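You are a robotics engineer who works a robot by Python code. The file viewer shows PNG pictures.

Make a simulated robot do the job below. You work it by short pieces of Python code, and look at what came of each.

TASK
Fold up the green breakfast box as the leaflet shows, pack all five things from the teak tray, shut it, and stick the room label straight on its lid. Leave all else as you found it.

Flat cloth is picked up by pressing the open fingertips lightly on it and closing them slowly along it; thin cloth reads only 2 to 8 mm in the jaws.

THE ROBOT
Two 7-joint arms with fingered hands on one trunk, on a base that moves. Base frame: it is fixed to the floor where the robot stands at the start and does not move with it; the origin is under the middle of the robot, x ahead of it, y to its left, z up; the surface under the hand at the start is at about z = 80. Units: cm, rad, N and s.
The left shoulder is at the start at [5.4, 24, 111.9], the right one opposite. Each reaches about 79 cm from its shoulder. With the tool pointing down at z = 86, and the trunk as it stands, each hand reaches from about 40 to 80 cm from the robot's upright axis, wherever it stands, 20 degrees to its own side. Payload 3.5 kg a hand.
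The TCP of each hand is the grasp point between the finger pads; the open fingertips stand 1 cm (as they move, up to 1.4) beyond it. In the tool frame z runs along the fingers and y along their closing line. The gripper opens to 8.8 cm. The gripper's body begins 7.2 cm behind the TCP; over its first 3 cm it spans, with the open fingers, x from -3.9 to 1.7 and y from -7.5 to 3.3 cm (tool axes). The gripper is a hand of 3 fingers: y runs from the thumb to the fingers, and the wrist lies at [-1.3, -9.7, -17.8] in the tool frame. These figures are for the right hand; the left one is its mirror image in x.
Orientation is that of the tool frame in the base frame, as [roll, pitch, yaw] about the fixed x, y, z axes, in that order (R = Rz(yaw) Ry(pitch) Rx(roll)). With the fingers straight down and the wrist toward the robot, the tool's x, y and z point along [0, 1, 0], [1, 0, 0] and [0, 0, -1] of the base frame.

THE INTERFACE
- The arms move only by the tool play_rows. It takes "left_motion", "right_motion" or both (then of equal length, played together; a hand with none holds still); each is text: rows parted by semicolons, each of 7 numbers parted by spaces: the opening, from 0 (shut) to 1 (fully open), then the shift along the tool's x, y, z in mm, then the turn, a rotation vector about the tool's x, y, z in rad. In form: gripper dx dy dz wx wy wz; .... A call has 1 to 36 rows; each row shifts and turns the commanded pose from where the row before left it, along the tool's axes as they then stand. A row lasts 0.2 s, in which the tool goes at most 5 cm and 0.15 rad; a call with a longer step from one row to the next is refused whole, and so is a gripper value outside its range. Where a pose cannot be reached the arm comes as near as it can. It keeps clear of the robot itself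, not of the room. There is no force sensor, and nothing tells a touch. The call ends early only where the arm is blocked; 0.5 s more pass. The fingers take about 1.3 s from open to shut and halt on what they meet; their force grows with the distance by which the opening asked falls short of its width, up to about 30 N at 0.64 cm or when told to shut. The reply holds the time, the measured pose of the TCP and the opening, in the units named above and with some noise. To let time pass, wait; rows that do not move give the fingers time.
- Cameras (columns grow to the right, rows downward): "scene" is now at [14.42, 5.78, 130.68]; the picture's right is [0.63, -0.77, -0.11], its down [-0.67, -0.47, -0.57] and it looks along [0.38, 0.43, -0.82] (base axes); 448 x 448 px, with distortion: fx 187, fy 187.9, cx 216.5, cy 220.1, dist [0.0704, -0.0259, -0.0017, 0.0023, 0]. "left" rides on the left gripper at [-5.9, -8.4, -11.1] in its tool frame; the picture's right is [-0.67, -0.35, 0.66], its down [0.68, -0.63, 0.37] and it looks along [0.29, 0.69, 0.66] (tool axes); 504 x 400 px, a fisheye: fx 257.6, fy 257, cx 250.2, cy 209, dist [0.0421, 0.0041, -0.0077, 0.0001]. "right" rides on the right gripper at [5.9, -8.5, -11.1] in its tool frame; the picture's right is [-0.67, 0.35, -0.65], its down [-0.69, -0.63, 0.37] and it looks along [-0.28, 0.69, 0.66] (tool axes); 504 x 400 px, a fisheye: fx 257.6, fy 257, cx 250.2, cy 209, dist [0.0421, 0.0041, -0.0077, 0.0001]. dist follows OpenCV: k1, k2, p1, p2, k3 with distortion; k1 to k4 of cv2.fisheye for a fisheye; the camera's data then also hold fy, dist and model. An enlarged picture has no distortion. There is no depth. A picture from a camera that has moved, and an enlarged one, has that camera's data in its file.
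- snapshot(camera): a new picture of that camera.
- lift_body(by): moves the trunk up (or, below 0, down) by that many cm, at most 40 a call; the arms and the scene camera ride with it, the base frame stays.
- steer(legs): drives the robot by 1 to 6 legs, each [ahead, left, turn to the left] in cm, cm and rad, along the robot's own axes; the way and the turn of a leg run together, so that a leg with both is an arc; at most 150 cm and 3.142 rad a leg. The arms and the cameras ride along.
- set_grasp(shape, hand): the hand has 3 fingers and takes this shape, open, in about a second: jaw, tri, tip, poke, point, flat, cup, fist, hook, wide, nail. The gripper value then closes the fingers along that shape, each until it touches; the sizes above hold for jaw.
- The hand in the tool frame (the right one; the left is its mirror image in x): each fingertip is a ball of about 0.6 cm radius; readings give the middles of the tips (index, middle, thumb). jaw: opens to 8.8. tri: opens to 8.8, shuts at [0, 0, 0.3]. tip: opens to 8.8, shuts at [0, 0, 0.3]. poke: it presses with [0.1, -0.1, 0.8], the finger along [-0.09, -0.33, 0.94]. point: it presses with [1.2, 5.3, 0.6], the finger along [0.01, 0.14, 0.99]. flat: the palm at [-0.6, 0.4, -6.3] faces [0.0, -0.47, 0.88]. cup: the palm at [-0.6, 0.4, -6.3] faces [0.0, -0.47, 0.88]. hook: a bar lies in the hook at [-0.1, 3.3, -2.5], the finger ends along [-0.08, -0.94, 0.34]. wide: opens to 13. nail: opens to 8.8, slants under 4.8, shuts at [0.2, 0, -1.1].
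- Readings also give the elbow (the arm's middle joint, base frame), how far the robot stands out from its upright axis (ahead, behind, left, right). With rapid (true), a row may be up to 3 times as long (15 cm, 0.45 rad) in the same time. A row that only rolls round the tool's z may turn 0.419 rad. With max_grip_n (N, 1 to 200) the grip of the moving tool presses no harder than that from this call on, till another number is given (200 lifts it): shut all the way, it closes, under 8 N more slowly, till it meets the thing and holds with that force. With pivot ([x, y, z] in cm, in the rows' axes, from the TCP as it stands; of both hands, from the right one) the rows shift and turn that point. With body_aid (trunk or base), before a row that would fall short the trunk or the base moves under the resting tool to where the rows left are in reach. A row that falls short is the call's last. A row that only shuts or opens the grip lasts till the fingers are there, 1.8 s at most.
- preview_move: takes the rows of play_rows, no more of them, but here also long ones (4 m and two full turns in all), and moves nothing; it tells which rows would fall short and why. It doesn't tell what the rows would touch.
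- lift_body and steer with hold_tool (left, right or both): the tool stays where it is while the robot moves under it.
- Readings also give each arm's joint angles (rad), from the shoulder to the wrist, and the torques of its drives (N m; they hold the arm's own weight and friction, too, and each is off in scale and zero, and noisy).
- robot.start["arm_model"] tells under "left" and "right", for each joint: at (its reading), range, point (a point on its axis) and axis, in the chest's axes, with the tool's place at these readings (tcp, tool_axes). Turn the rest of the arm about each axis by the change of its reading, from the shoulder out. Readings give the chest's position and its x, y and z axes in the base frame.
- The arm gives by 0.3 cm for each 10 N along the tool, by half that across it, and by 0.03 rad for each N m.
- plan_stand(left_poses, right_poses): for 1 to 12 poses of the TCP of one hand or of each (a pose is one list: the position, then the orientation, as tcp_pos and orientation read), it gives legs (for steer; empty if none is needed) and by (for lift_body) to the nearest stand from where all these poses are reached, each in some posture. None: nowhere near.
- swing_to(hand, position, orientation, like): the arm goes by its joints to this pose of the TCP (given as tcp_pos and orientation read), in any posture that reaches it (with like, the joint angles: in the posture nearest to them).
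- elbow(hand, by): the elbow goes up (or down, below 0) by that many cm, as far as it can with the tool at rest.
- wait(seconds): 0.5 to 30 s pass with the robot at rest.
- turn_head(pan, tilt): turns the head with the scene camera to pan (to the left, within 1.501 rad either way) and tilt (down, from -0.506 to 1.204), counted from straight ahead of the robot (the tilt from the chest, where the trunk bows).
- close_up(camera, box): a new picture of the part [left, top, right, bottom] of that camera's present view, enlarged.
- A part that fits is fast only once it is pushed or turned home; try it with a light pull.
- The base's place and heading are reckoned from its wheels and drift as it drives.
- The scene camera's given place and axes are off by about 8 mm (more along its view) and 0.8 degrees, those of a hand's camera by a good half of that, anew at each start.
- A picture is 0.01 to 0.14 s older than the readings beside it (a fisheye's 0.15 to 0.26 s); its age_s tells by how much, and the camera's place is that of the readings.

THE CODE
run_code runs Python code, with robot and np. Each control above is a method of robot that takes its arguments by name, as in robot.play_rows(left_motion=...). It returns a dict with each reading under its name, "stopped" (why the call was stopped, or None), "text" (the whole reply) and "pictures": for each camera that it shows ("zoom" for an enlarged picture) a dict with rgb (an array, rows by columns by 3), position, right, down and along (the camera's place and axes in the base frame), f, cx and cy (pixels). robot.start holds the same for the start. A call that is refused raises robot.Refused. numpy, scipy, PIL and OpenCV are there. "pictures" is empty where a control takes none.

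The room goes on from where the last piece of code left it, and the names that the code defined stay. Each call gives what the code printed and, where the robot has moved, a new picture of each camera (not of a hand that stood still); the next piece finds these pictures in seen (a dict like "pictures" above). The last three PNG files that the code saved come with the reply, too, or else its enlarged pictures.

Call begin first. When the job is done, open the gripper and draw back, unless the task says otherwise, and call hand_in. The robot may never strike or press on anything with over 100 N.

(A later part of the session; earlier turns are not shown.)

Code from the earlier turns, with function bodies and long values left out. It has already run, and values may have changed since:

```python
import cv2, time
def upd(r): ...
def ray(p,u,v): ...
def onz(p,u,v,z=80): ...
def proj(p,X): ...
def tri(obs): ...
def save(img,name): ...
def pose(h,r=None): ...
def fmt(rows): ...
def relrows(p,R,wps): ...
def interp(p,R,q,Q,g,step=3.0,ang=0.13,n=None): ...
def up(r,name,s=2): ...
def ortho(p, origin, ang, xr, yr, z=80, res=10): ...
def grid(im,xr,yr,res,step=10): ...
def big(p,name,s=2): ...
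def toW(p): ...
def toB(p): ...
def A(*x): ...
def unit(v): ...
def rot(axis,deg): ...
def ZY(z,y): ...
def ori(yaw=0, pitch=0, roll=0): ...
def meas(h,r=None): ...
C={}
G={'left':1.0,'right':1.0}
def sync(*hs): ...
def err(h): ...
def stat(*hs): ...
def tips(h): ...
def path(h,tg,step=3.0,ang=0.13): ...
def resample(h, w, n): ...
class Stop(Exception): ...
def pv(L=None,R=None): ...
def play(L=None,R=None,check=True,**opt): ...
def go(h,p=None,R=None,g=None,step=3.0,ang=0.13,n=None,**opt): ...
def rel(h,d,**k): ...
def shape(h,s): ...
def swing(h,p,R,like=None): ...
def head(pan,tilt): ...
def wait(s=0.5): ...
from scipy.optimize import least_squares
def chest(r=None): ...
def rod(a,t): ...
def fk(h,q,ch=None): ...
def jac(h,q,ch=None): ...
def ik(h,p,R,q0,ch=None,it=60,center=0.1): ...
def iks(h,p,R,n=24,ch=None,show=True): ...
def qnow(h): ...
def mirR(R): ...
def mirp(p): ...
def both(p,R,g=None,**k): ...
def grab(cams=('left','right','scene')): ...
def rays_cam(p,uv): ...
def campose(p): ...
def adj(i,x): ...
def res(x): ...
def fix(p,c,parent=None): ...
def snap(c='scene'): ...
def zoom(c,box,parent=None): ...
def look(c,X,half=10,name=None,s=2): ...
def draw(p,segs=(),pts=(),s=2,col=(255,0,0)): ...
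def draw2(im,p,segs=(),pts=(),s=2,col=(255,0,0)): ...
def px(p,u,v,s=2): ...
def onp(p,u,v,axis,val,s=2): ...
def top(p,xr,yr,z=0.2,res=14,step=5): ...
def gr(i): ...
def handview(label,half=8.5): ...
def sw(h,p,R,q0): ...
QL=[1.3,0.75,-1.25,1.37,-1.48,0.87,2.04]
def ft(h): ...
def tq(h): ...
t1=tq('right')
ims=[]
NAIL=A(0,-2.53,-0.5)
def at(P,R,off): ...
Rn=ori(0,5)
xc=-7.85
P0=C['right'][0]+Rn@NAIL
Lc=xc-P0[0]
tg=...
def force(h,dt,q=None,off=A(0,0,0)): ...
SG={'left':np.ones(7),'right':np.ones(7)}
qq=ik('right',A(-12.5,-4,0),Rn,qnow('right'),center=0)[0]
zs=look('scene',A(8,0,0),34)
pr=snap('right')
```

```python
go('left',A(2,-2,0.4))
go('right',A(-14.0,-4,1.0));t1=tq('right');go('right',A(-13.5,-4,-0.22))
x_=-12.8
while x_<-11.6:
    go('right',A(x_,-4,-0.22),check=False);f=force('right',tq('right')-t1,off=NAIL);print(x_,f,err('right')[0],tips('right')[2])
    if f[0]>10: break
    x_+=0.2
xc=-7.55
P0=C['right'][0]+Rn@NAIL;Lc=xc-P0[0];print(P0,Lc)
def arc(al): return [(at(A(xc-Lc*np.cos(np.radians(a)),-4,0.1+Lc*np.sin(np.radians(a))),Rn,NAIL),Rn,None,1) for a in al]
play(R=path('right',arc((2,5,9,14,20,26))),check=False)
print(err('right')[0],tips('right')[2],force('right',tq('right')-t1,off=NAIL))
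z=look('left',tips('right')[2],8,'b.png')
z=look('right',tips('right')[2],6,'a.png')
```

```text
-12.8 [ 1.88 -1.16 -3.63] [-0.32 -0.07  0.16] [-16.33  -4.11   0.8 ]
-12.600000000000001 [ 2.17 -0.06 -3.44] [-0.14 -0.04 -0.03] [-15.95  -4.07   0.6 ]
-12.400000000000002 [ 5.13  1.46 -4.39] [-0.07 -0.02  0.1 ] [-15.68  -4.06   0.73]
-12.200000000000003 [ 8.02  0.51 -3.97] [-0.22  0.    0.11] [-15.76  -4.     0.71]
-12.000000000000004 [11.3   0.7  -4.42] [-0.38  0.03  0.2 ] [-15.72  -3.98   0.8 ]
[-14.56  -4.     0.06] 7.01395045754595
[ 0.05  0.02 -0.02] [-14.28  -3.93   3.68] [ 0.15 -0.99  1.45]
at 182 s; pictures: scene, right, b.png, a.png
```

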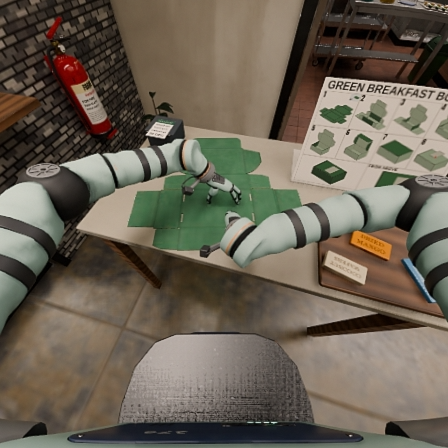

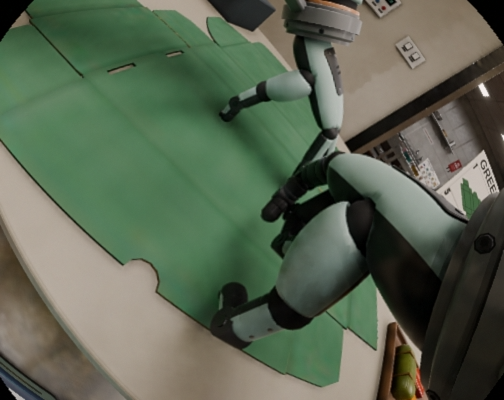

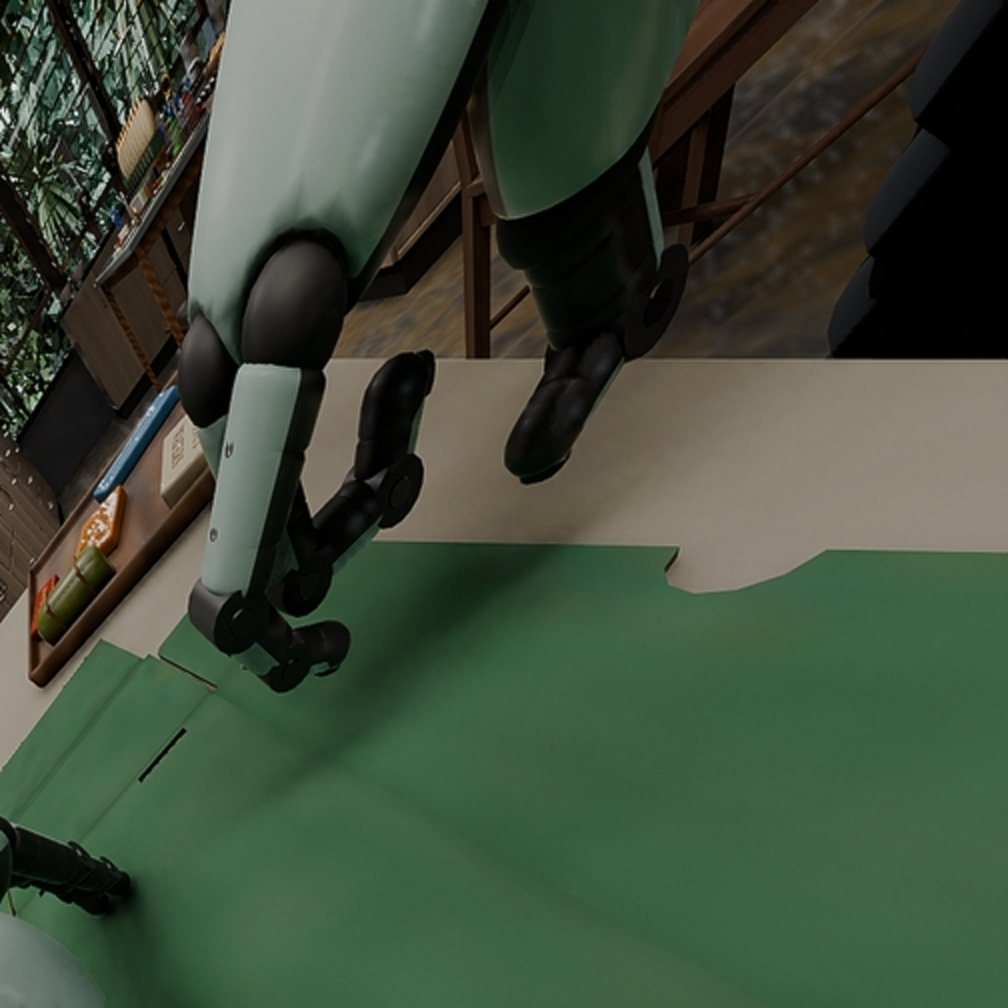

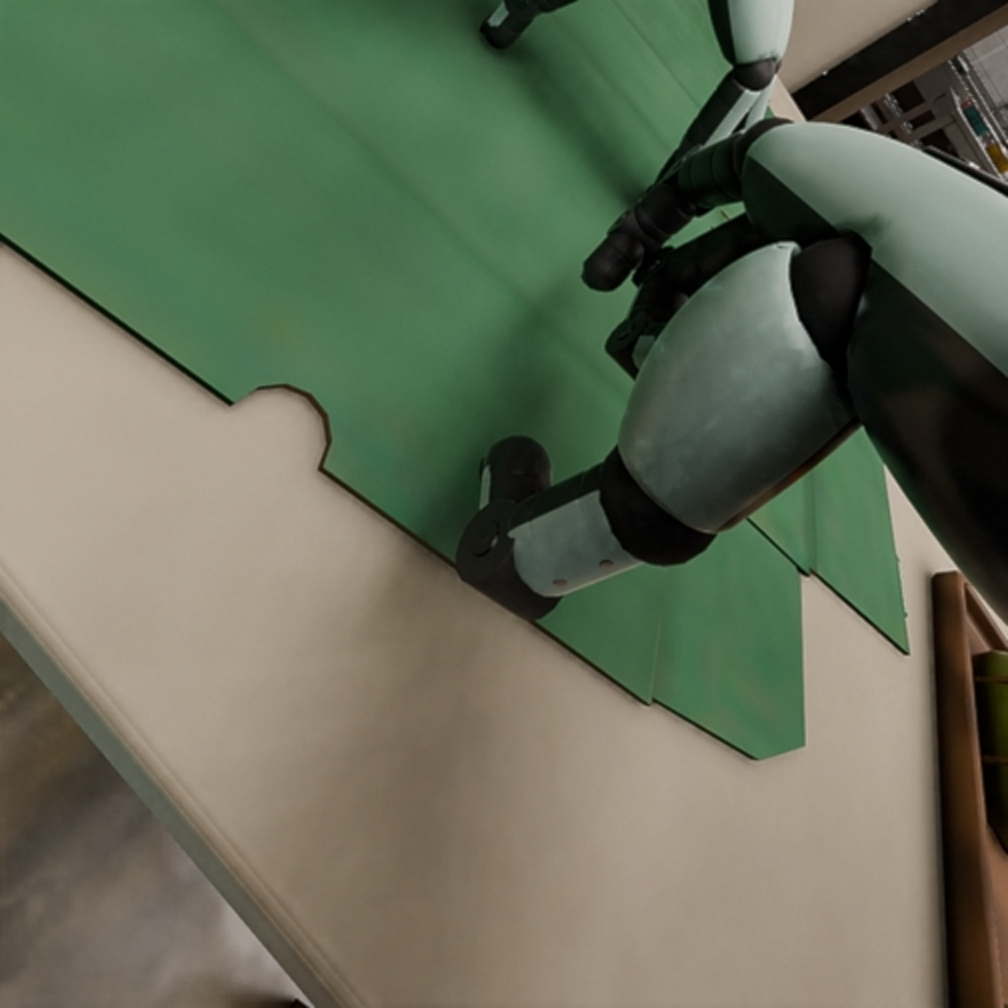

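```python
lib4=r'''
HD,HW=7.93,12.15
BOX=dict(x=-0.1,y=-0.3,z=0.1,yaw=1.2,pitch=0,roll=0,F=0,B=0,FL=0,FR=0,BL=0,BR=0,L=0,R=0,L1=0,R1=0,L2=0,R2=0,LID=0,T=0,WL=0,WR=0)
def _mir(P): return [(a,-b) for a,b in P]
PAN={}
def _add(n,par,pt,ax,poly): PAN[n]=(par,A(pt[0],pt[1],0),A(*ax,0),np.array([(a,b,0) for a,b in poly],float))
_add('base',None,(0,0),(1,0),[(-HD,HW),(HD,HW),(HD,-HW),(-HD,-HW)])
_add('F','base',(-HD,0),(0,1),[(-HD,12.04),(-HD-7.72,12.04),(-HD-7.72,1.1),(-HD-6.6,0),(-HD-7.72,-1.1),(-HD-7.72,-12.04),(-HD,-12.04)])
_add('B','base',(HD,0),(0,-1),[(HD,12.04),(HD+7.6,12.04),(HD+7.6,-12.04),(HD,-12.04)])
for s,n in ((1,'L'),(-1,'R')):
    ear=lambda k:[(k*(HD+0.3),s*12.0),(k*(HD+7.4),s*12.0),(k*(HD+7.25),s*16.9),(k*(HD+6.0),s*19.39),(k*(HD+0.6),s*19.39),(k*(HD+0.3),s*19.1)]
    _add('F'+n,'F',(0,s*11.97),(s,0),ear(-1));_add('B'+n,'B',(0,s*11.97),(s,0),ear(1))
    _add(n,'base',(0,s*HW),(s,0),[(-8.03,s*HW),(-8.03,s*20.05),(8.03,s*20.05),(8.03,s*HW)])
    _add(n+'1',n,(0,s*20.05),(s,0),[(-7.55,s*20.05),(-7.55,s*20.65),(7.55,s*20.65),(7.55,s*20.05)])
    _add(n+'2',n+'1',(0,s*20.65),(s,0),[(-7.55,s*20.65),(-7.35,s*28.4),(7.35,s*28.4),(7.55,s*20.65)])
X0=HD+7.6;X1=X0+15.6
_add('LID','B',(X0,0),(0,-1),[(X0,11.18),(X1,11.18),(X1,-11.18),(X0,-11.18)])
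_add('T','LID',(X1,0),(0,-1),[(X1,10.68),(X1+5.5,10.68),(X1+6.7,10.2),(X1+7.2,9),(X1+7.2,-9),(X1+6.7,-10.2),(X1+5.5,-10.68),(X1,-10.68)])
for s,n in ((1,'WL'),(-1,'WR')):
    _add(n,'LID',(0,s*11.1),(s,0),[(X0+0.3,s*11.1),(X0+0.8,s*13),(X0+2.8,s*15.3),(X0+6.8,s*18.1),(X0+12.5,s*18.1),(X0+14.8,s*11.1)])
def frames(b=None):
    b=b or BOX;T={'base':(rot('z',b['yaw'])@rot('y',b['pitch'])@rot('x',b['roll']),A(b['x'],b['y'],b['z']))}
    for n,(par,pt,ax,poly) in PAN.items():
        if par is None: continue
        R,t=T[par];Ri=rod(ax,np.radians(b[n]));T[n]=(R@Ri,t+R@(pt-Ri@pt))
    return T
def polys(b=None):
    T=frames(b);return {n:PAN[n][3]@T[n][0].T+T[n][1] for n in PAN}
def bp(n,u,v,w=0,b=None):
    R,t=frames(b)[n];return R@A(u,v,w)+t
def BW(x,y,z):  # box frame -> work frame (box level on the table)
    return rot('z',BOX['yaw'])@A(x,y,z)+A(BOX['x'],BOX['y'],0)
def BR_(R): return rot('z',BOX['yaw'])@R
def WB(p): return rot('z',-BOX['yaw'])@(np.array(p)-A(BOX['x'],BOX['y'],0))
def over(p,name=None,s=2,b=None,only=None,hands=()):
    segs=[np.vstack([q,q[:1]]) for n,q in polys(b).items() if only is None or n in only]
    im=draw(p,segs,[t for h in hands for t in tips(h)],s)
    if name: save(im,name)
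    return im
def fitbox(obs,free,s=2,prior=None):
    # obs: (picture,u,v,panel,vertex index or (a,b))
    x0=np.array([BOX[k] for k in free],float)
    def res(x):
        b=dict(BOX);b.update(zip(free,x));T=frames(b);out=[]
        for p,u,v,n,i in obs:
            l=PAN[n][3][i] if isinstance(i,int) else A(i[0],i[1],0)
            X=T[n][0]@l+T[n][1];o,d=ray(*px(p,u,v,s));out+=list(np.cross(X-o,d))
        return np.r_[out,(x-x0)*0.002]
    so=least_squares(res,x0);BOX.update({k:round(float(v),2) for k,v in zip(free,so.x)})
    print({k:BOX[k] for k in free},'res',np.linalg.norm(so.fun[:3*len(obs)].reshape(-1,3),axis=1))
'''
exec(lib4)
play(L=path('left',[(A(2,-2,5),None),(A(-2,18,20),ori(-70,10))]),R=path('right',[(A(-13,-5,10),None),(A(-8,-20,20),ori(30,10))]))
wait(0.5)
ps=snap();save(top(ps,(-35,50),(-68,48),z=0,res=9,step=10),'a.png')
zs=look('scene',A(8,0,0),32);over(zs,'b.png')
stat()
```

```text
left p [-2.04 18.06 19.98] z [ 0.06 -0.16 -0.99] y [ 0.34 -0.93  0.17] err [-0.04  0.06 -0.02] [ 0.25 -0.03  0.05] w 8.72 
    q [ 1.56  1.35 -1.3   1.74 -1.18  0.95  2.17] elb [-28.82  47.08  37.41]
right p [ -8.08 -20.12  20.09] z [ 0.15  0.09 -0.98] y [0.85 0.49 0.17] err [-0.08 -0.12  0.09] [ 0.23  0.06 -0.02] w 4.88 
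    q [ 1.35  1.62 -1.06  2.33  1.45 -0.94  1.03] elb [-35.1  -50.81  38.4 ]
at 187 s; pictures: scene, right, left, a.png, b.png
```

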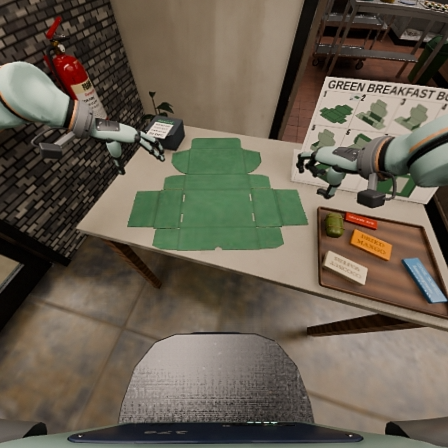

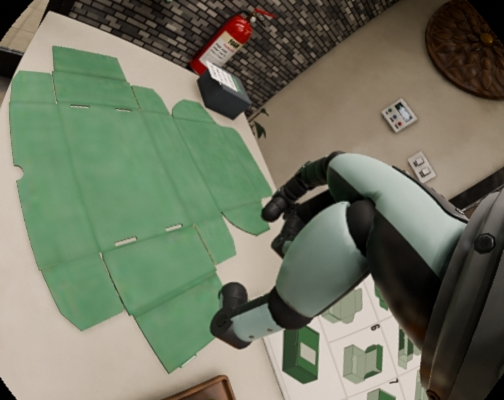

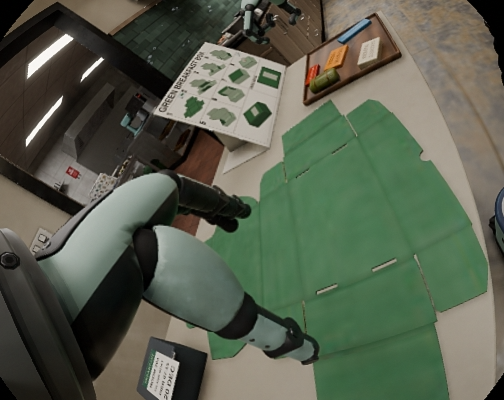

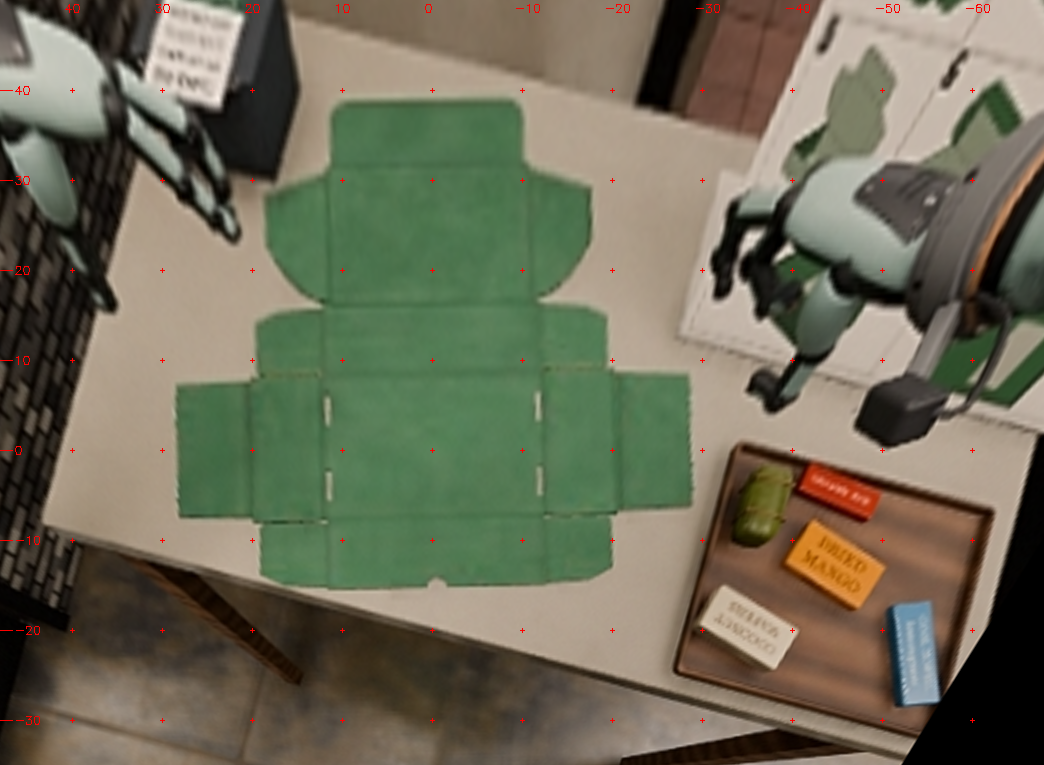

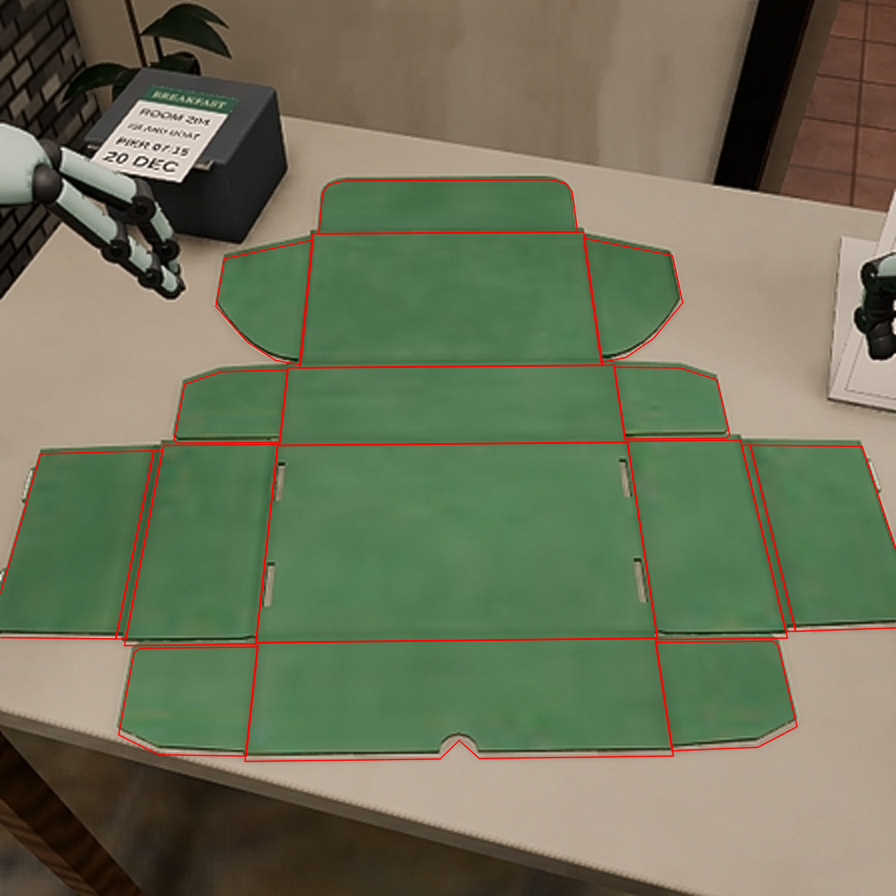

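```python
lib5=r'''
SH={'left':'jaw','right':'nail'}
def shape(h,s):
    r=upd(robot.set_grasp(shape=s,hand=h));G[h]=1.0;SH[h]=s;return r
def _j(i,m,t): return [np.array(x,float) for x in (i,m,t)]
HS={
'jaw1':_j([(.5,3.9,-3.1),(.5,4.6,-1),(.5,4.9,.2)],[(-.9,5.3,-3.3),(-.9,5.3,-1),(-.9,5,.3)],[(.2,-3.6,-4.4),(.1,-4.6,-1.5),(0,-5,.1)]),
'jaw0':_j([(.5,2.5,-2.9),(.5,1.6,-.8),(.5,.6,.3)],[(-.9,3.5,-2.5),(-.9,2,-.5),(-.9,.6,.3)],[(.2,-2.6,-4),(.1,-1.7,-1.2),(0,-.7,.3)]),
'wide1':_j([(.5,6,-4.1),(.5,7,-2.4),(.5,7.1,-1.4)],[(-.9,6.8,-4.3),(-.9,7.4,-2.2),(-.9,7.1,-1.2)],[(.2,-3.6,-4.2),(.1,-5.5,-2.2),(0,-7,-1.4)]),
'tip1':_j([(.3,3.9,-3.1),(.2,4.6,-1),(.1,4.9,.2)],[(-.9,2.6,-2.7),(-.8,.4,-2.5),(-.7,-.3,-3.9)],[(.2,-3.6,-4.4),(.1,-4.6,-1.5),(0,-5,.1)]),
'tip0':_j([(.3,2.5,-2.8),(.2,1.6,-.7),(.1,.6,.4)],[(-.9,2.6,-2.7),(-.8,.4,-2.5),(-.7,-.3,-3.9)],[(.2,-2.6,-4),(.1,-1.7,-1.2),(0,-.7,.2)]),
'poke':_j([(.4,1.8,-2.9),(.3,1.2,-.8),(.2,.35,.38)],[(-.9,3.3,-2.5),(-.9,1,-1.9),(-.8,-.3,-3.4)],[(.7,-3.2,-4.2),(.8,-1,-2.3),(.9,.2,-3.2)]),
'point':_j([(.9,4,-3.3),(1,4.8,-1.2),(1.08,5.2,.1)],[(-.9,2.4,-3),(-.8,0,-2.7),(-.8,-.6,-4.4)],[(1.5,-.4,-5),(1.6,1.5,-3.3),(1.6,2.7,-2.3)]),
'flat':_j([(.8,5.3,-3.9),(.9,7,-2.5),(.9,7.9,-1.7)],[(-.9,5.4,-3.6),(-.9,7.2,-1.9),(-.9,8.2,-.9)],[(2.5,.2,-6.5),(3.2,2.9,-4.8),(3.55,4.7,-3.9)]),
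'nail':_j([(.3,5,-3.7),(.2,4.3,-1.6),(0,3,-1)],[(-.9,2.6,-2.7),(-.8,.4,-2.5),(-.7,-.3,-3.9)],[(.2,-3.6,-4.4),(.1,-4.8,-1.9),(0,-3,-1.15)]),
}
HS['wide0']=HS['jaw0']
def spheres(h,sh=None,g=None):
    sh=sh or SH[h];g=G[h] if g is None else g
    J=HS[sh] if sh in HS else [a*g+b*(1-g) for a,b in zip(HS[sh+'1'],HS[sh+'0'])]
    out=[]
    def seg(a,b,ra,rb,n,nm):
        for k in range(1,n+1): out.append((*(np.array(a)+(np.array(b)-a)*k/n),ra+(rb-ra)*k/n,nm))
    for j,b,nm in ((J[0],(.5,2.7,-6.8),0),(J[1],(-1,3,-6.7),1)):
        out.append((*b,.8,3));seg(b,j[0],.7,.68,4,nm);seg(j[0],j[1],.65,.62,3,nm);seg(j[1],j[2],.6,.6,2,nm)
    j=J[2];seg((.5,-2.3,-8.4),j[0],1.3,1.0,4,2);seg(j[0],j[1],.8,.72,3,2);seg(j[1],j[2],.68,.62,2,2)
    for x in (.4,-1.4): seg((x,2.6,-7),(x-.5,-3.5,-10.4),.9,1.8,5,3)
    out+=[(-1.3,-5.2,-11.8,3.3,4),(-1.3,-7,-14.2,3.8,4),(-1.3,-9.7,-17.8,4.6,4),(6.2,-9.3,-11.9,2.4,5),(3.5,-8.3,-13,1.0,5)]
    o=np.array(out,float)
    if h=='left': o[:,0]*=-1
    return o
PN=['idx','mid','thumb','palm','wrist','cam']
def pdist(X,P):
    n=unit(np.cross(P[1]-P[0],P[-1]-P[0]));e1=unit(P[1]-P[0]);e2=np.cross(n,e1)
    P2=np.stack([(P-P[0])@e1,(P-P[0])@e2],1).astype(np.float32);X2=np.stack([(X-P[0])@e1,(X-P[0])@e2],1);w=(X-P[0])@n
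    d=np.array([max(0,-cv2.pointPolygonTest(P2,(float(a),float(b)),True)) for a,b in X2]);return np.hypot(d,w)
OBS={'table':A((-8.3,43,0),(51,27.5,0),(24,-75,0),(-36.5,-62,0)),
     'tray':A((0,-33.3,2),(-7.5,-61,2),(-32,-55,2),(-25.3,-26.8,2)),
     'leaf':A((12.3,-27.3,0),(2,-68,0),(12,-70,28),(22,-30,28)),
     'disp':A((30,17,7),(33,28.5,7),(43,26,7),(40,14.5,7))}
def clear(h,p,R,sh=None,g=None,b=None,lim=1.5):
    s=spheres(h,sh,g);X=p+s[:,:3]@R.T;out={}
    for n,P in list(polys(b).items())+list(OBS.items()):
        if np.linalg.norm(X-P.mean(0),axis=1).min()>np.linalg.norm(P-P.mean(0),axis=1).max()+7: continue
        d=pdist(X,P)-s[:,3]-(0.1 if n in PAN else 0)
        for k in range(6):
            m=d[s[:,4]==k].min()
            if m<lim: out[n+':'+PN[k]]=round(float(m),1)
    return out
def chk(h,w,sh=None,b=None,lim=0.8):
    out={}
    for k,(p,R,g) in enumerate(w):
        bb=b(k) if callable(b) else b
        for n,v in clear(h,p,R,sh,g,bb,lim).items():
            if n not in out or v<out[n][0]: out[n]=(v,k)
    print('clear',h,out)
def touch(h,F=6,dz=0.15,zmin=-1,off=A(0,0,0)):
    t0=tq(h)
    while C[h][0][2]-dz>=zmin:
        rel(h,(0,0,-dz),check=False);f=force(h,tq(h)-t0,off=off)
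        if -f[2]>F: break
    print('touch',h,'z',round(C[h][0][2],2),'f',f,'err',err(h)[0]);return f
def BB(**k): b=dict(BOX);b.update(k);return b
'''
exec(lib5)
BOX.update(x=0.25,y=-0.3,yaw=1.3)
shape('right','jaw')
iks('right',A(2,-3,1),ori(90,1),n=12)
sw('right',A(1,-5,16),ori(85,1),QL)
go('right',A(2,-3,3),ori(90,1));go('right',A(2,-3,1.4))
touch('right',6,zmin=0.6)
rel('right',(-6.5,0.5,0),step=1.0);rel('right',(0,3,0),step=1.0)
stat('right')
zs=look('scene',A(4,3,0),32);over(zs,'b.png',b=BB(x=-6.25,y=3.2))
```

```text
right [ 1.37  0.6  -1.26  1.12 -1.51  1.11  1.84] margin 1.00 elb [-18.26 -31.03  24.68] wr [  3.26 -13.    18.61]
right [ 1.58  0.62 -1.67  1.12 -1.    0.89  1.74] margin 0.89 elb [-17.02 -29.96  29.84] wr [  3.26 -13.    18.61]
right [ 1.1   0.38 -0.6   1.1   1.8  -1.58 -0.51] margin 0.78 elb [-21.16 -27.97  16.62] wr [  3.26 -12.99  18.62]
right [ 1.93  0.42 -2.46  1.1  -2.51 -0.79 -1.62] margin 0.10 elb [-16.44 -22.46  37.24] wr [  3.27 -12.99  18.62]
sw right [ 1.66  0.86 -1.36  1.4  -1.36  1.14  2.1 ] e 0.00 m 0.91 elb [-18.7  -35.54  35.35]
touch right z 0.8 f [ 0.92  1.61 -7.53] err [0.08 0.04 0.23]
right p [-4.42  0.31  1.16] z [ 0.01  0.03 -1.  ] y [0.01 1.   0.03] err [ 0.08 -0.19  0.36] [ 0.64 -0.29 -0.31] w 8.56 
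    q [ 1.45  0.7  -1.45  1.48 -1.48  0.82  2.21] elb [-18.6  -33.04  27.54]
at 199 s; pictures: scene, right, b.png
```

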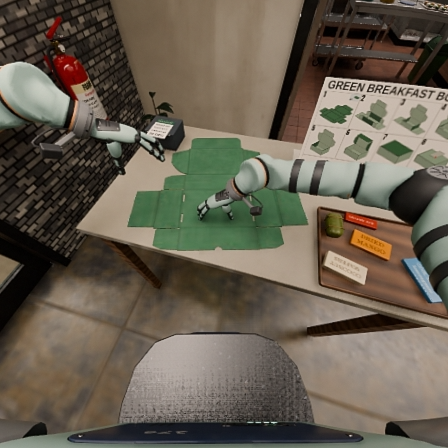

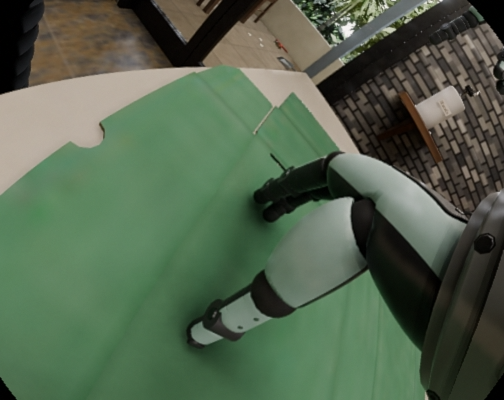

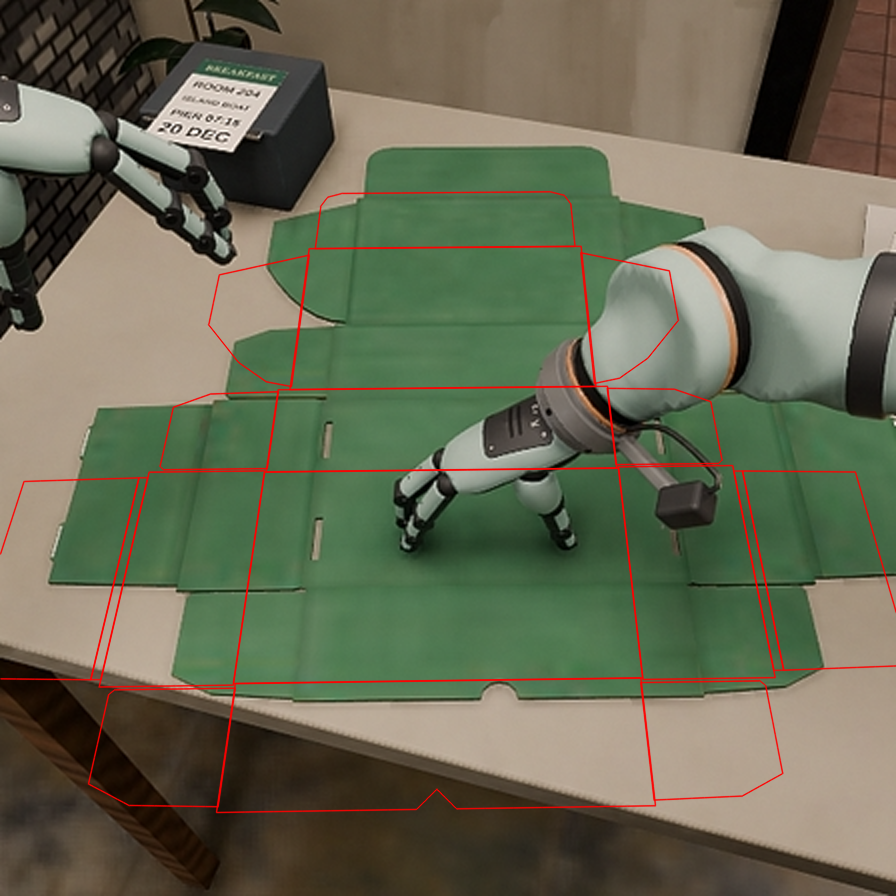

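```python
go('right',C['right'][0]+A(0,0,4));go('right',A(-2,-14,16),ori(80,10))
play(L=path('left',[(A(2,14,14),ori(-80,10))]))
head(0.9,0.55);wait(0.5)
p1=snap();big(p1,'a.png')
p2=snap('right');big(p2,'b.png')
```

```text
at 207 s; pictures: scene, right, left, a.png, b.png
```

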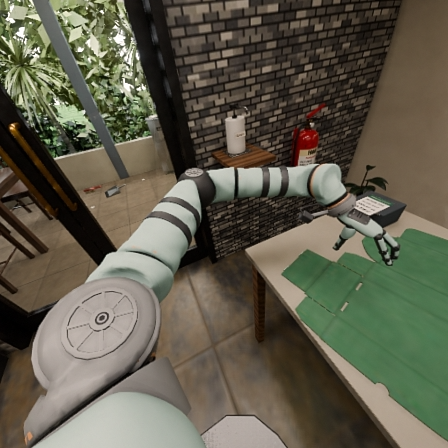

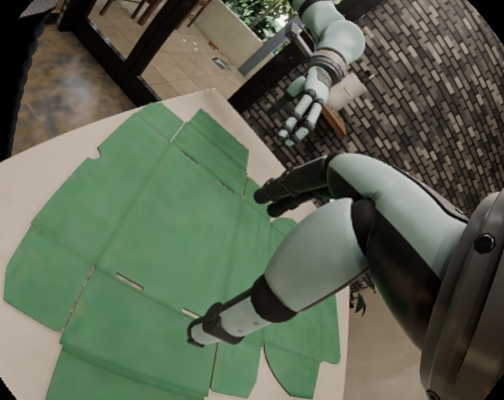

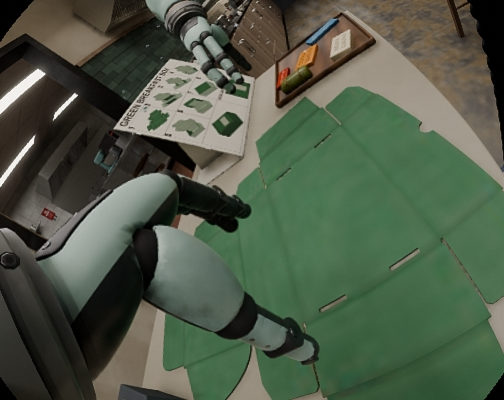

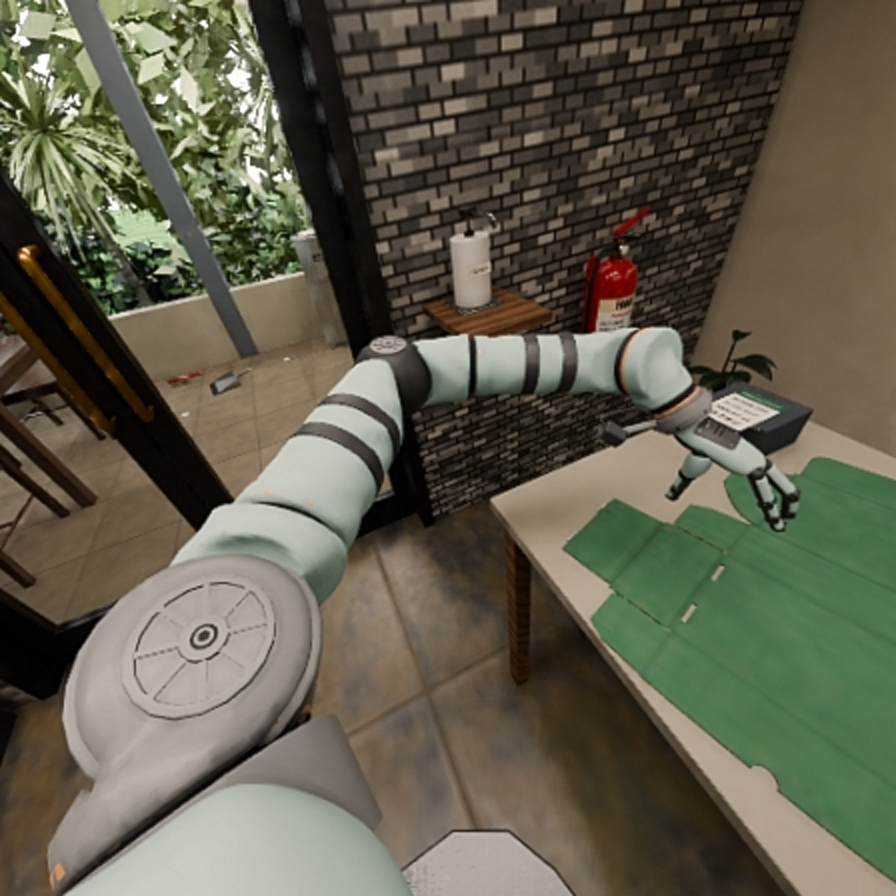

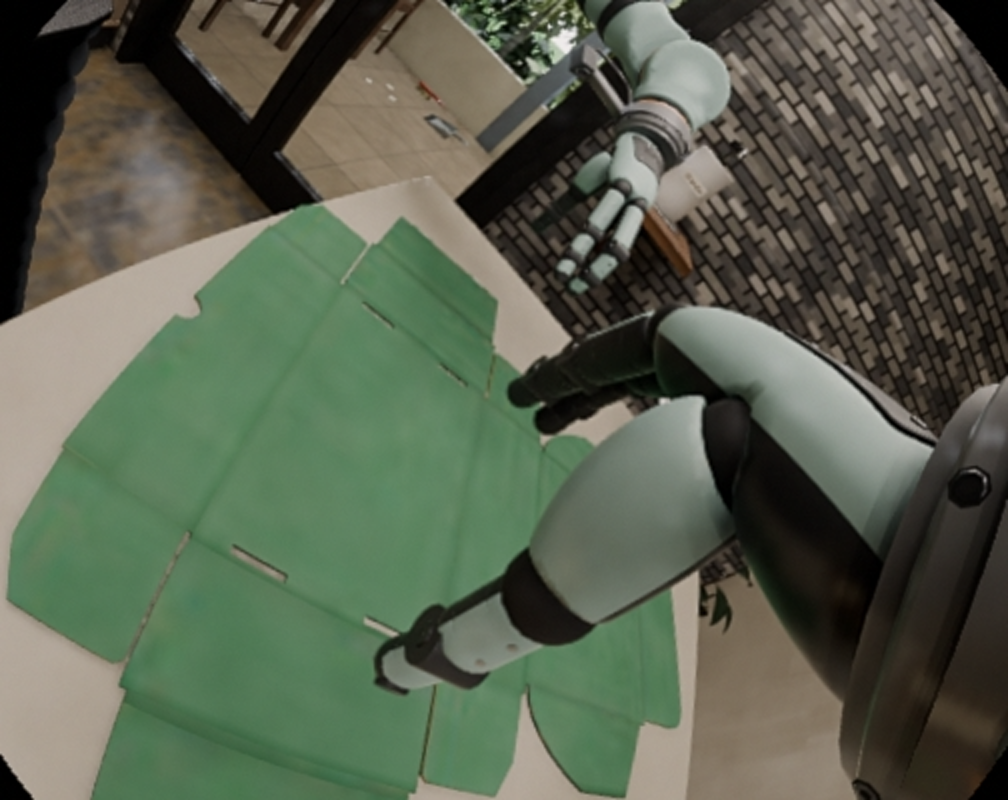

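```python
print('shelf corner',tri([px(p1,552,313),px(p2,690,268)]))
print('wall foot',onp(p1,432,523,'z',-80),onp(p1,495,500,'z',-80))
print('corner',onp(p1,490,502,'z',0))
head(0,0.8)
shape('left','flat');shape('right','flat');wait(0.5)
print(ft('left'),ft('right'))
Rl=ori(-75,14);Rr=mirR(Rl)
MIDL=ft('left')[1];MIDR=ft('right')[1]
pl_=at(BW(-1,7,0.8),Rl,MIDL);pr_=at(BW(-1,-7,0.8),Rr,MIDR)
print(pl_,pr_,clear('left',pl_,Rl,lim=3))
wl=path('left',[(pl_+A(0,0,6),Rl),(pl_+A(0,0,0.6),Rl)]);wr=path('right',[(pr_+A(0,0,6),Rr),(pr_+A(0,0,0.6),Rr)])
chk('left',wl);chk('right',wr)
play(L=wl,R=wr)
touch('left',4,zmin=pl_[2]-0.7,off=MIDL);touch('right',4,zmin=pr_[2]-0.7,off=MIDR)
print(tips('left'),tips('right'));stat()
```

```text
shelf corner (array([37.22, 66.31, 14.96]), [np.float64(0.09578804819850056), np.float64(0.09578804819850269)])
wall foot [ 12.14 105.04 -80.  ] [ 41.63  94.62 -80.  ]
corner [-8.45 42.98  0.  ]
[[-0.89  7.83 -1.7 ]
 [ 0.92  9.   -1.61]
 [-3.41  4.65 -3.98]] [[ 1.07  8.12 -2.13]
 [-0.93  8.91 -1.6 ]
 [ 3.4   4.72 -3.96]]
[-3.96 14.5  -2.94] [ -3.63 -15.06  -2.91] {'base:idx': -0.2, 'base:mid': -0.5, 'base:thumb': 1.2, 'F:thumb': 1.7, 'FL:thumb': 2.0, 'L:idx': 1.8, 'L:mid': 1.4, 'L:thumb': 1.4, 'table:idx': 0.0, 'table:mid': -0.5, 'table:thumb': 1.4}
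clear left {'base:idx': (0.4, 6), 'base:mid': (-0.3, 6), 'table:idx': (0.6, 6), 'table:mid': (-0.1, 6)}
clear right {'base:idx': (0.5, 6), 'base:mid': (-0.3, 6), 'table:idx': (0.7, 6), 'table:mid': (-0.1, 6)}
touch left z -3.39 f [-0.35 -0.29 -4.27] err [0.1  0.06 0.16]
touch right z -3.51 f [ 0.08  0.39 -4.55] err [-0.09 -0.04  0.12]
[[-2.94  7.2   0.85]
 [-0.94  6.77  0.8 ]
 [-6.35 10.13  1.85]] [[ -2.9   -7.74   0.71]
 [ -0.73  -7.36   0.61]
 [ -6.11 -10.78   1.62]]
left p [-3.97 14.38 -3.19] z [ 0.07 -0.25 -0.97] y [ 0.25 -0.93  0.26] err [-0.01 -0.12  0.2 ] [-0.83 -0.28  0.18] w 8.05 
    q [ 1.07  1.03 -1.28  1.55 -1.09  0.62  1.79] elb [-27.36  44.29  23.3 ]
right p [ -3.71 -15.1   -3.39] z [ 0.07  0.24 -0.97] y [0.24 0.94 0.25] err [-0.09 -0.04  0.12] [ 0.47 -0.3   0.31] w 8.07 
    q [ 1.01  1.05 -1.2   1.55 -1.15  0.66  1.8 ] elb [-27.38 -44.75  22.64]
at 225 s; pictures: scene, right, left
```

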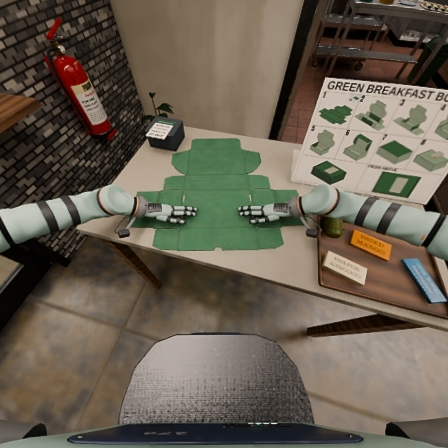

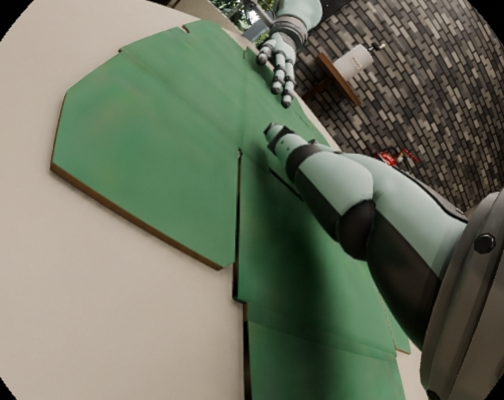

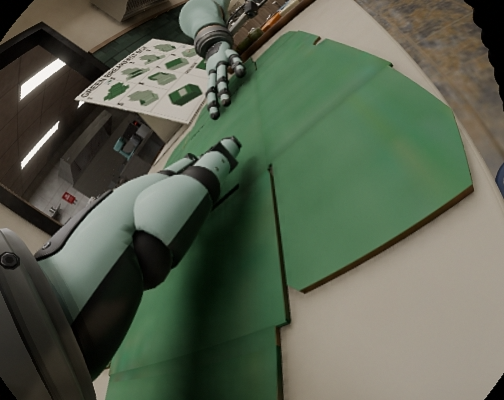

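```python
def rigid(h,c,dyaw,d,n):
    p,R=C[h];out=[]
    for k in range(1,n+1):
        Q=rot('z',dyaw*k/n);out.append((c+np.array(d)*k/n+Q@(p-c),Q@R,G[h]))
    return out
c=A(BOX['x'],BOX['y'],0)
play(L=rigid('left',c,-3,(-2,1,0),5),R=rigid('right',c,-3,(-2,1,0),5))
zs=look('scene',A(4,3,0),32);over(zs,'b.png',b=BB(x=-1.75,y=0.7,yaw=-1.7))
```

```text
at 227 s; pictures: scene, right, left, b.png
```

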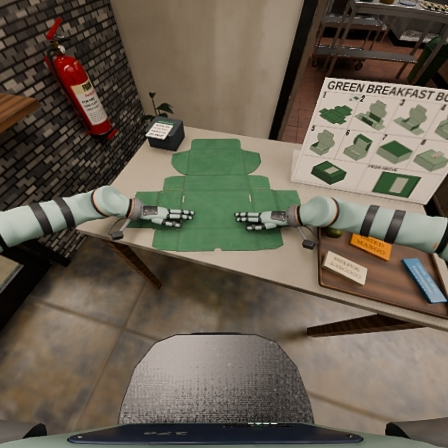

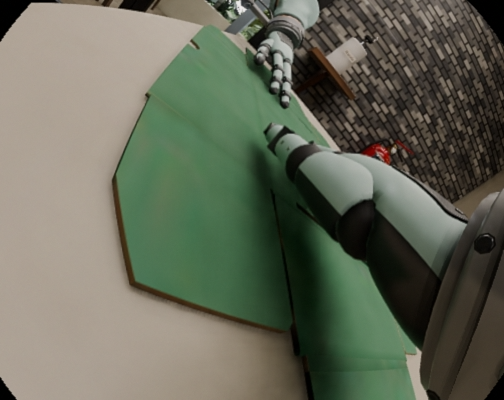

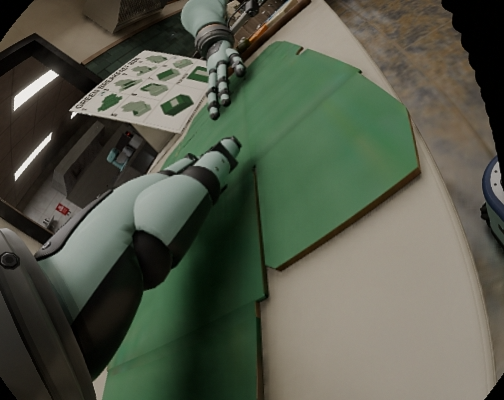

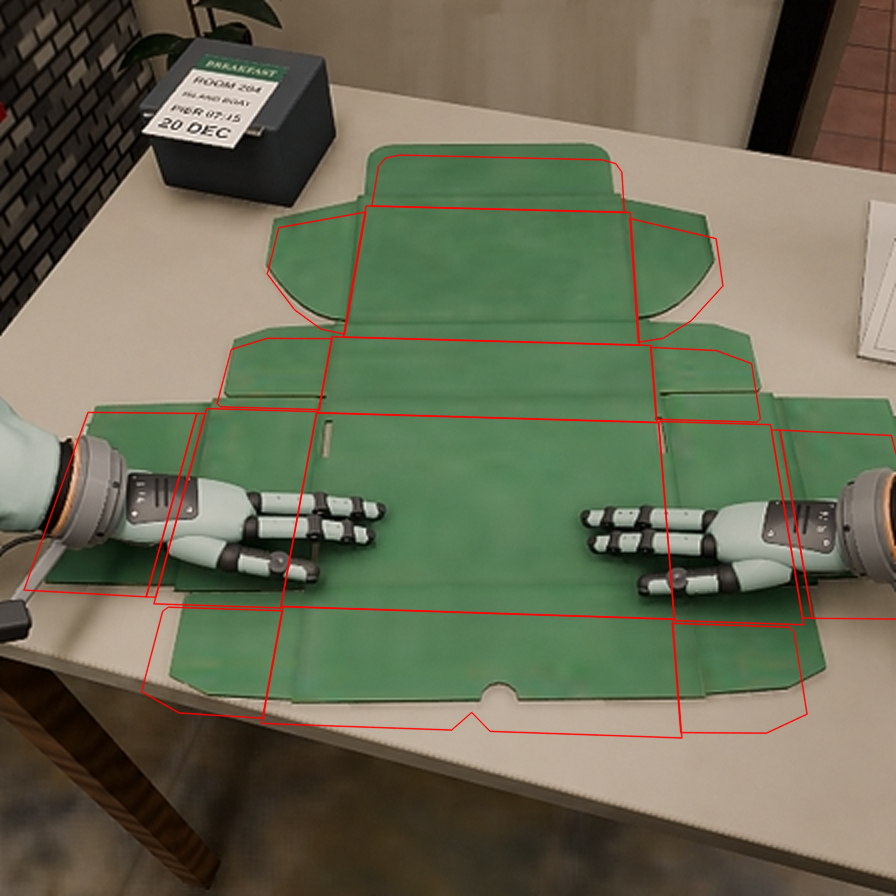

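```python
play(L=path('left',[(C['left'][0]+A(0,0,8),None)]),R=path('right',[(C['right'][0]+A(0,0,8),None)]))
shape('left','poke');shape('right','poke');wait(0.8)
print(ft('left')[0],ft('right')[0])
Rl=ori(-60,25);Rr=ori(45,25)
pl_=at(BW(8.9,20.3,0.62),Rl,ft('left')[0]);pr_=at(BW(8.9,-20.3,0.62),Rr,ft('right')[0])
wl=path('left',[(pl_+A(0,0,6),Rl),(pl_+A(0,0,0.6),Rl)]);wr=path('right',[(pr_+A(0,0,6),Rr),(pr_+A(0,0,0.6),Rr)])
chk('left',wl,lim=3);chk('right',wr,lim=3)
play(L=wl,R=wr)
touch('left',2,dz=0.1,zmin=pl_[2]-0.3);touch('right',2,dz=0.1,zmin=pr_[2]-0.3)
print(tips('left')[0],tips('right')[0]);stat()
look('left',tips('left')[0],4,'a.png',1);look('right',tips('right')[0],4,'b.png',1);
```

```text
[-0.17  0.03  0.33] [0.25 0.14 0.29]
clear left {'BL:idx': (0.7, 6), 'L:idx': (0.9, 6), 'L:thumb': (2.7, 6), 'L1:idx': (1.2, 6), 'L1:thumb': (2.5, 6), 'L2:idx': (1.3, 6), 'L2:thumb': (2.2, 6), 'table:idx': (0.7, 6), 'table:thumb': (2.4, 6)}
clear right {'BR:idx': (0.7, 7), 'R:idx': (0.9, 7), 'R:thumb': (2.4, 7), 'R1:idx': (1.2, 7), 'R1:thumb': (2.3, 7), 'R2:idx': (1.3, 7), 'R2:thumb': (2.2, 7), 'table:idx': (0.6, 7), 'table:mid': (2.9, 7), 'table:thumb': (2.4, 7)}
touch left z 0.71 f [-0.35  0.26 -1.37] err [ 0.04 -0.02  0.04]
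touch right z 0.62 f [-0.68 -0.55 -3.  ] err [-0.08 -0.13  0.19]
[ 8.72 20.15  0.46] [  9.53 -20.52   0.61]
left p [ 8.79 20.43  0.72] z [ 0.21 -0.36 -0.91] y [ 0.45 -0.79  0.42] err [0.04 0.   0.01] [ 0.19  0.11 -0.09] w 0.03 
    q [ 1.08  0.89 -1.05  1.04 -0.88  0.81  1.51] elb [-25.05  41.16  21.77]
right p [  9.53 -20.87   0.81] z [ 0.3   0.3  -0.91] y [0.64 0.64 0.42] err [-0.08 -0.13  0.19] [-0.07 -0.09  0.16] w 0.0 
    q [ 1.    0.98 -1.03  1.28 -1.05  0.4   2.03] elb [-26.55 -43.77  21.78]
at 242 s; pictures: scene, right, left, a.png, b.png
```

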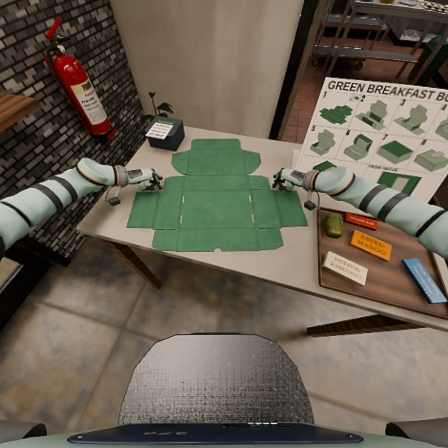

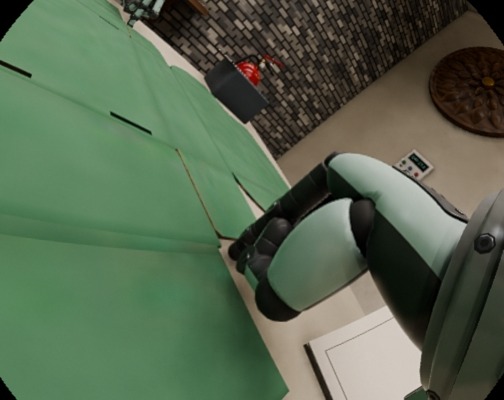

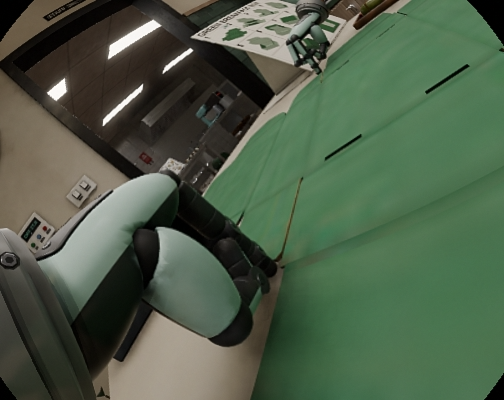

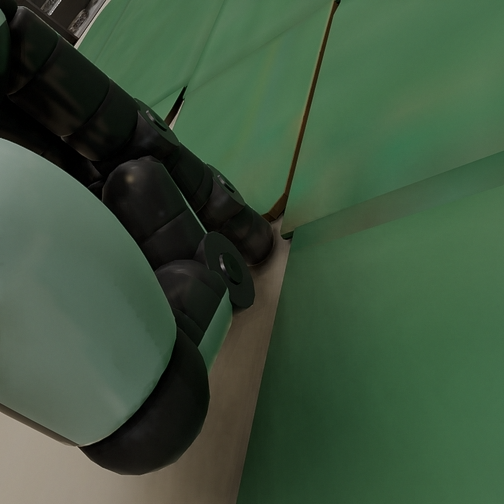

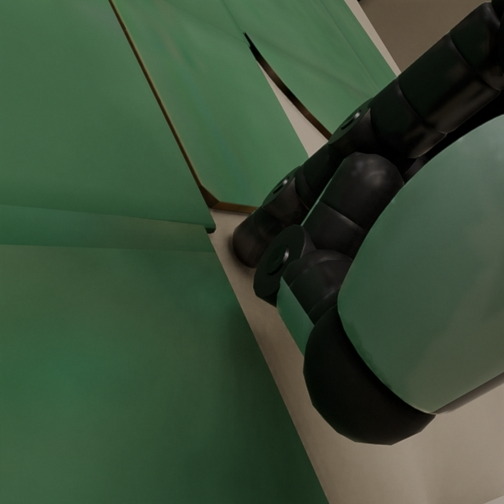

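```python
def slide(h,off,c,dyaw,d,n):
    p,R=C[h];t=p+R@off;out=[]
    for k in range(1,n+1):
        Q=rot('z',dyaw*k/n);out.append((at(c+np.array(d)*k/n+Q@(t-c),R,off),R,G[h]))
    return out
play(L=path('left',[(C['left'][0]+A(-0.4,-0.3,0),None)]),R=path('right',[(C['right'][0]+A(-0.45,0.5,0.03),None)]))
c=A(0.25,-0.3,0)
play(L=slide('left',ft('left')[0],c,-6,(-3.5,3.0,0),10),R=slide('right',ft('right')[0],c,-6,(-3.5,3.0,0),10))
zs=look('scene',A(4,3,0),32);over(zs,'b.png',b=BB(x=-3.25,y=2.7,yaw=-4.7),hands=('left','right'));stat()
```

```text
left p [ 6.96 22.13  0.64] z [ 0.21 -0.36 -0.91] y [ 0.45 -0.79  0.42] err [ 0.03 -0.05 -0.07] [ 0.16  0.03 -0.09] w 0.03 
    q [ 1.02  0.96 -1.03  1.13 -0.87  0.79  1.51] elb [-26.76  43.3   22.06]
right p [  3.41 -18.17   0.78] z [ 0.3   0.3  -0.91] y [0.64 0.64 0.42] err [-0.15 -0.1   0.13] [-0.07 -0.09  0.1 ] w 0.0 
    q [ 1.12  1.16 -1.38  1.63 -1.06  0.03  2.4 ] elb [-27.86 -46.03  26.34]
at 245 s; pictures: scene, right, left, b.png
```

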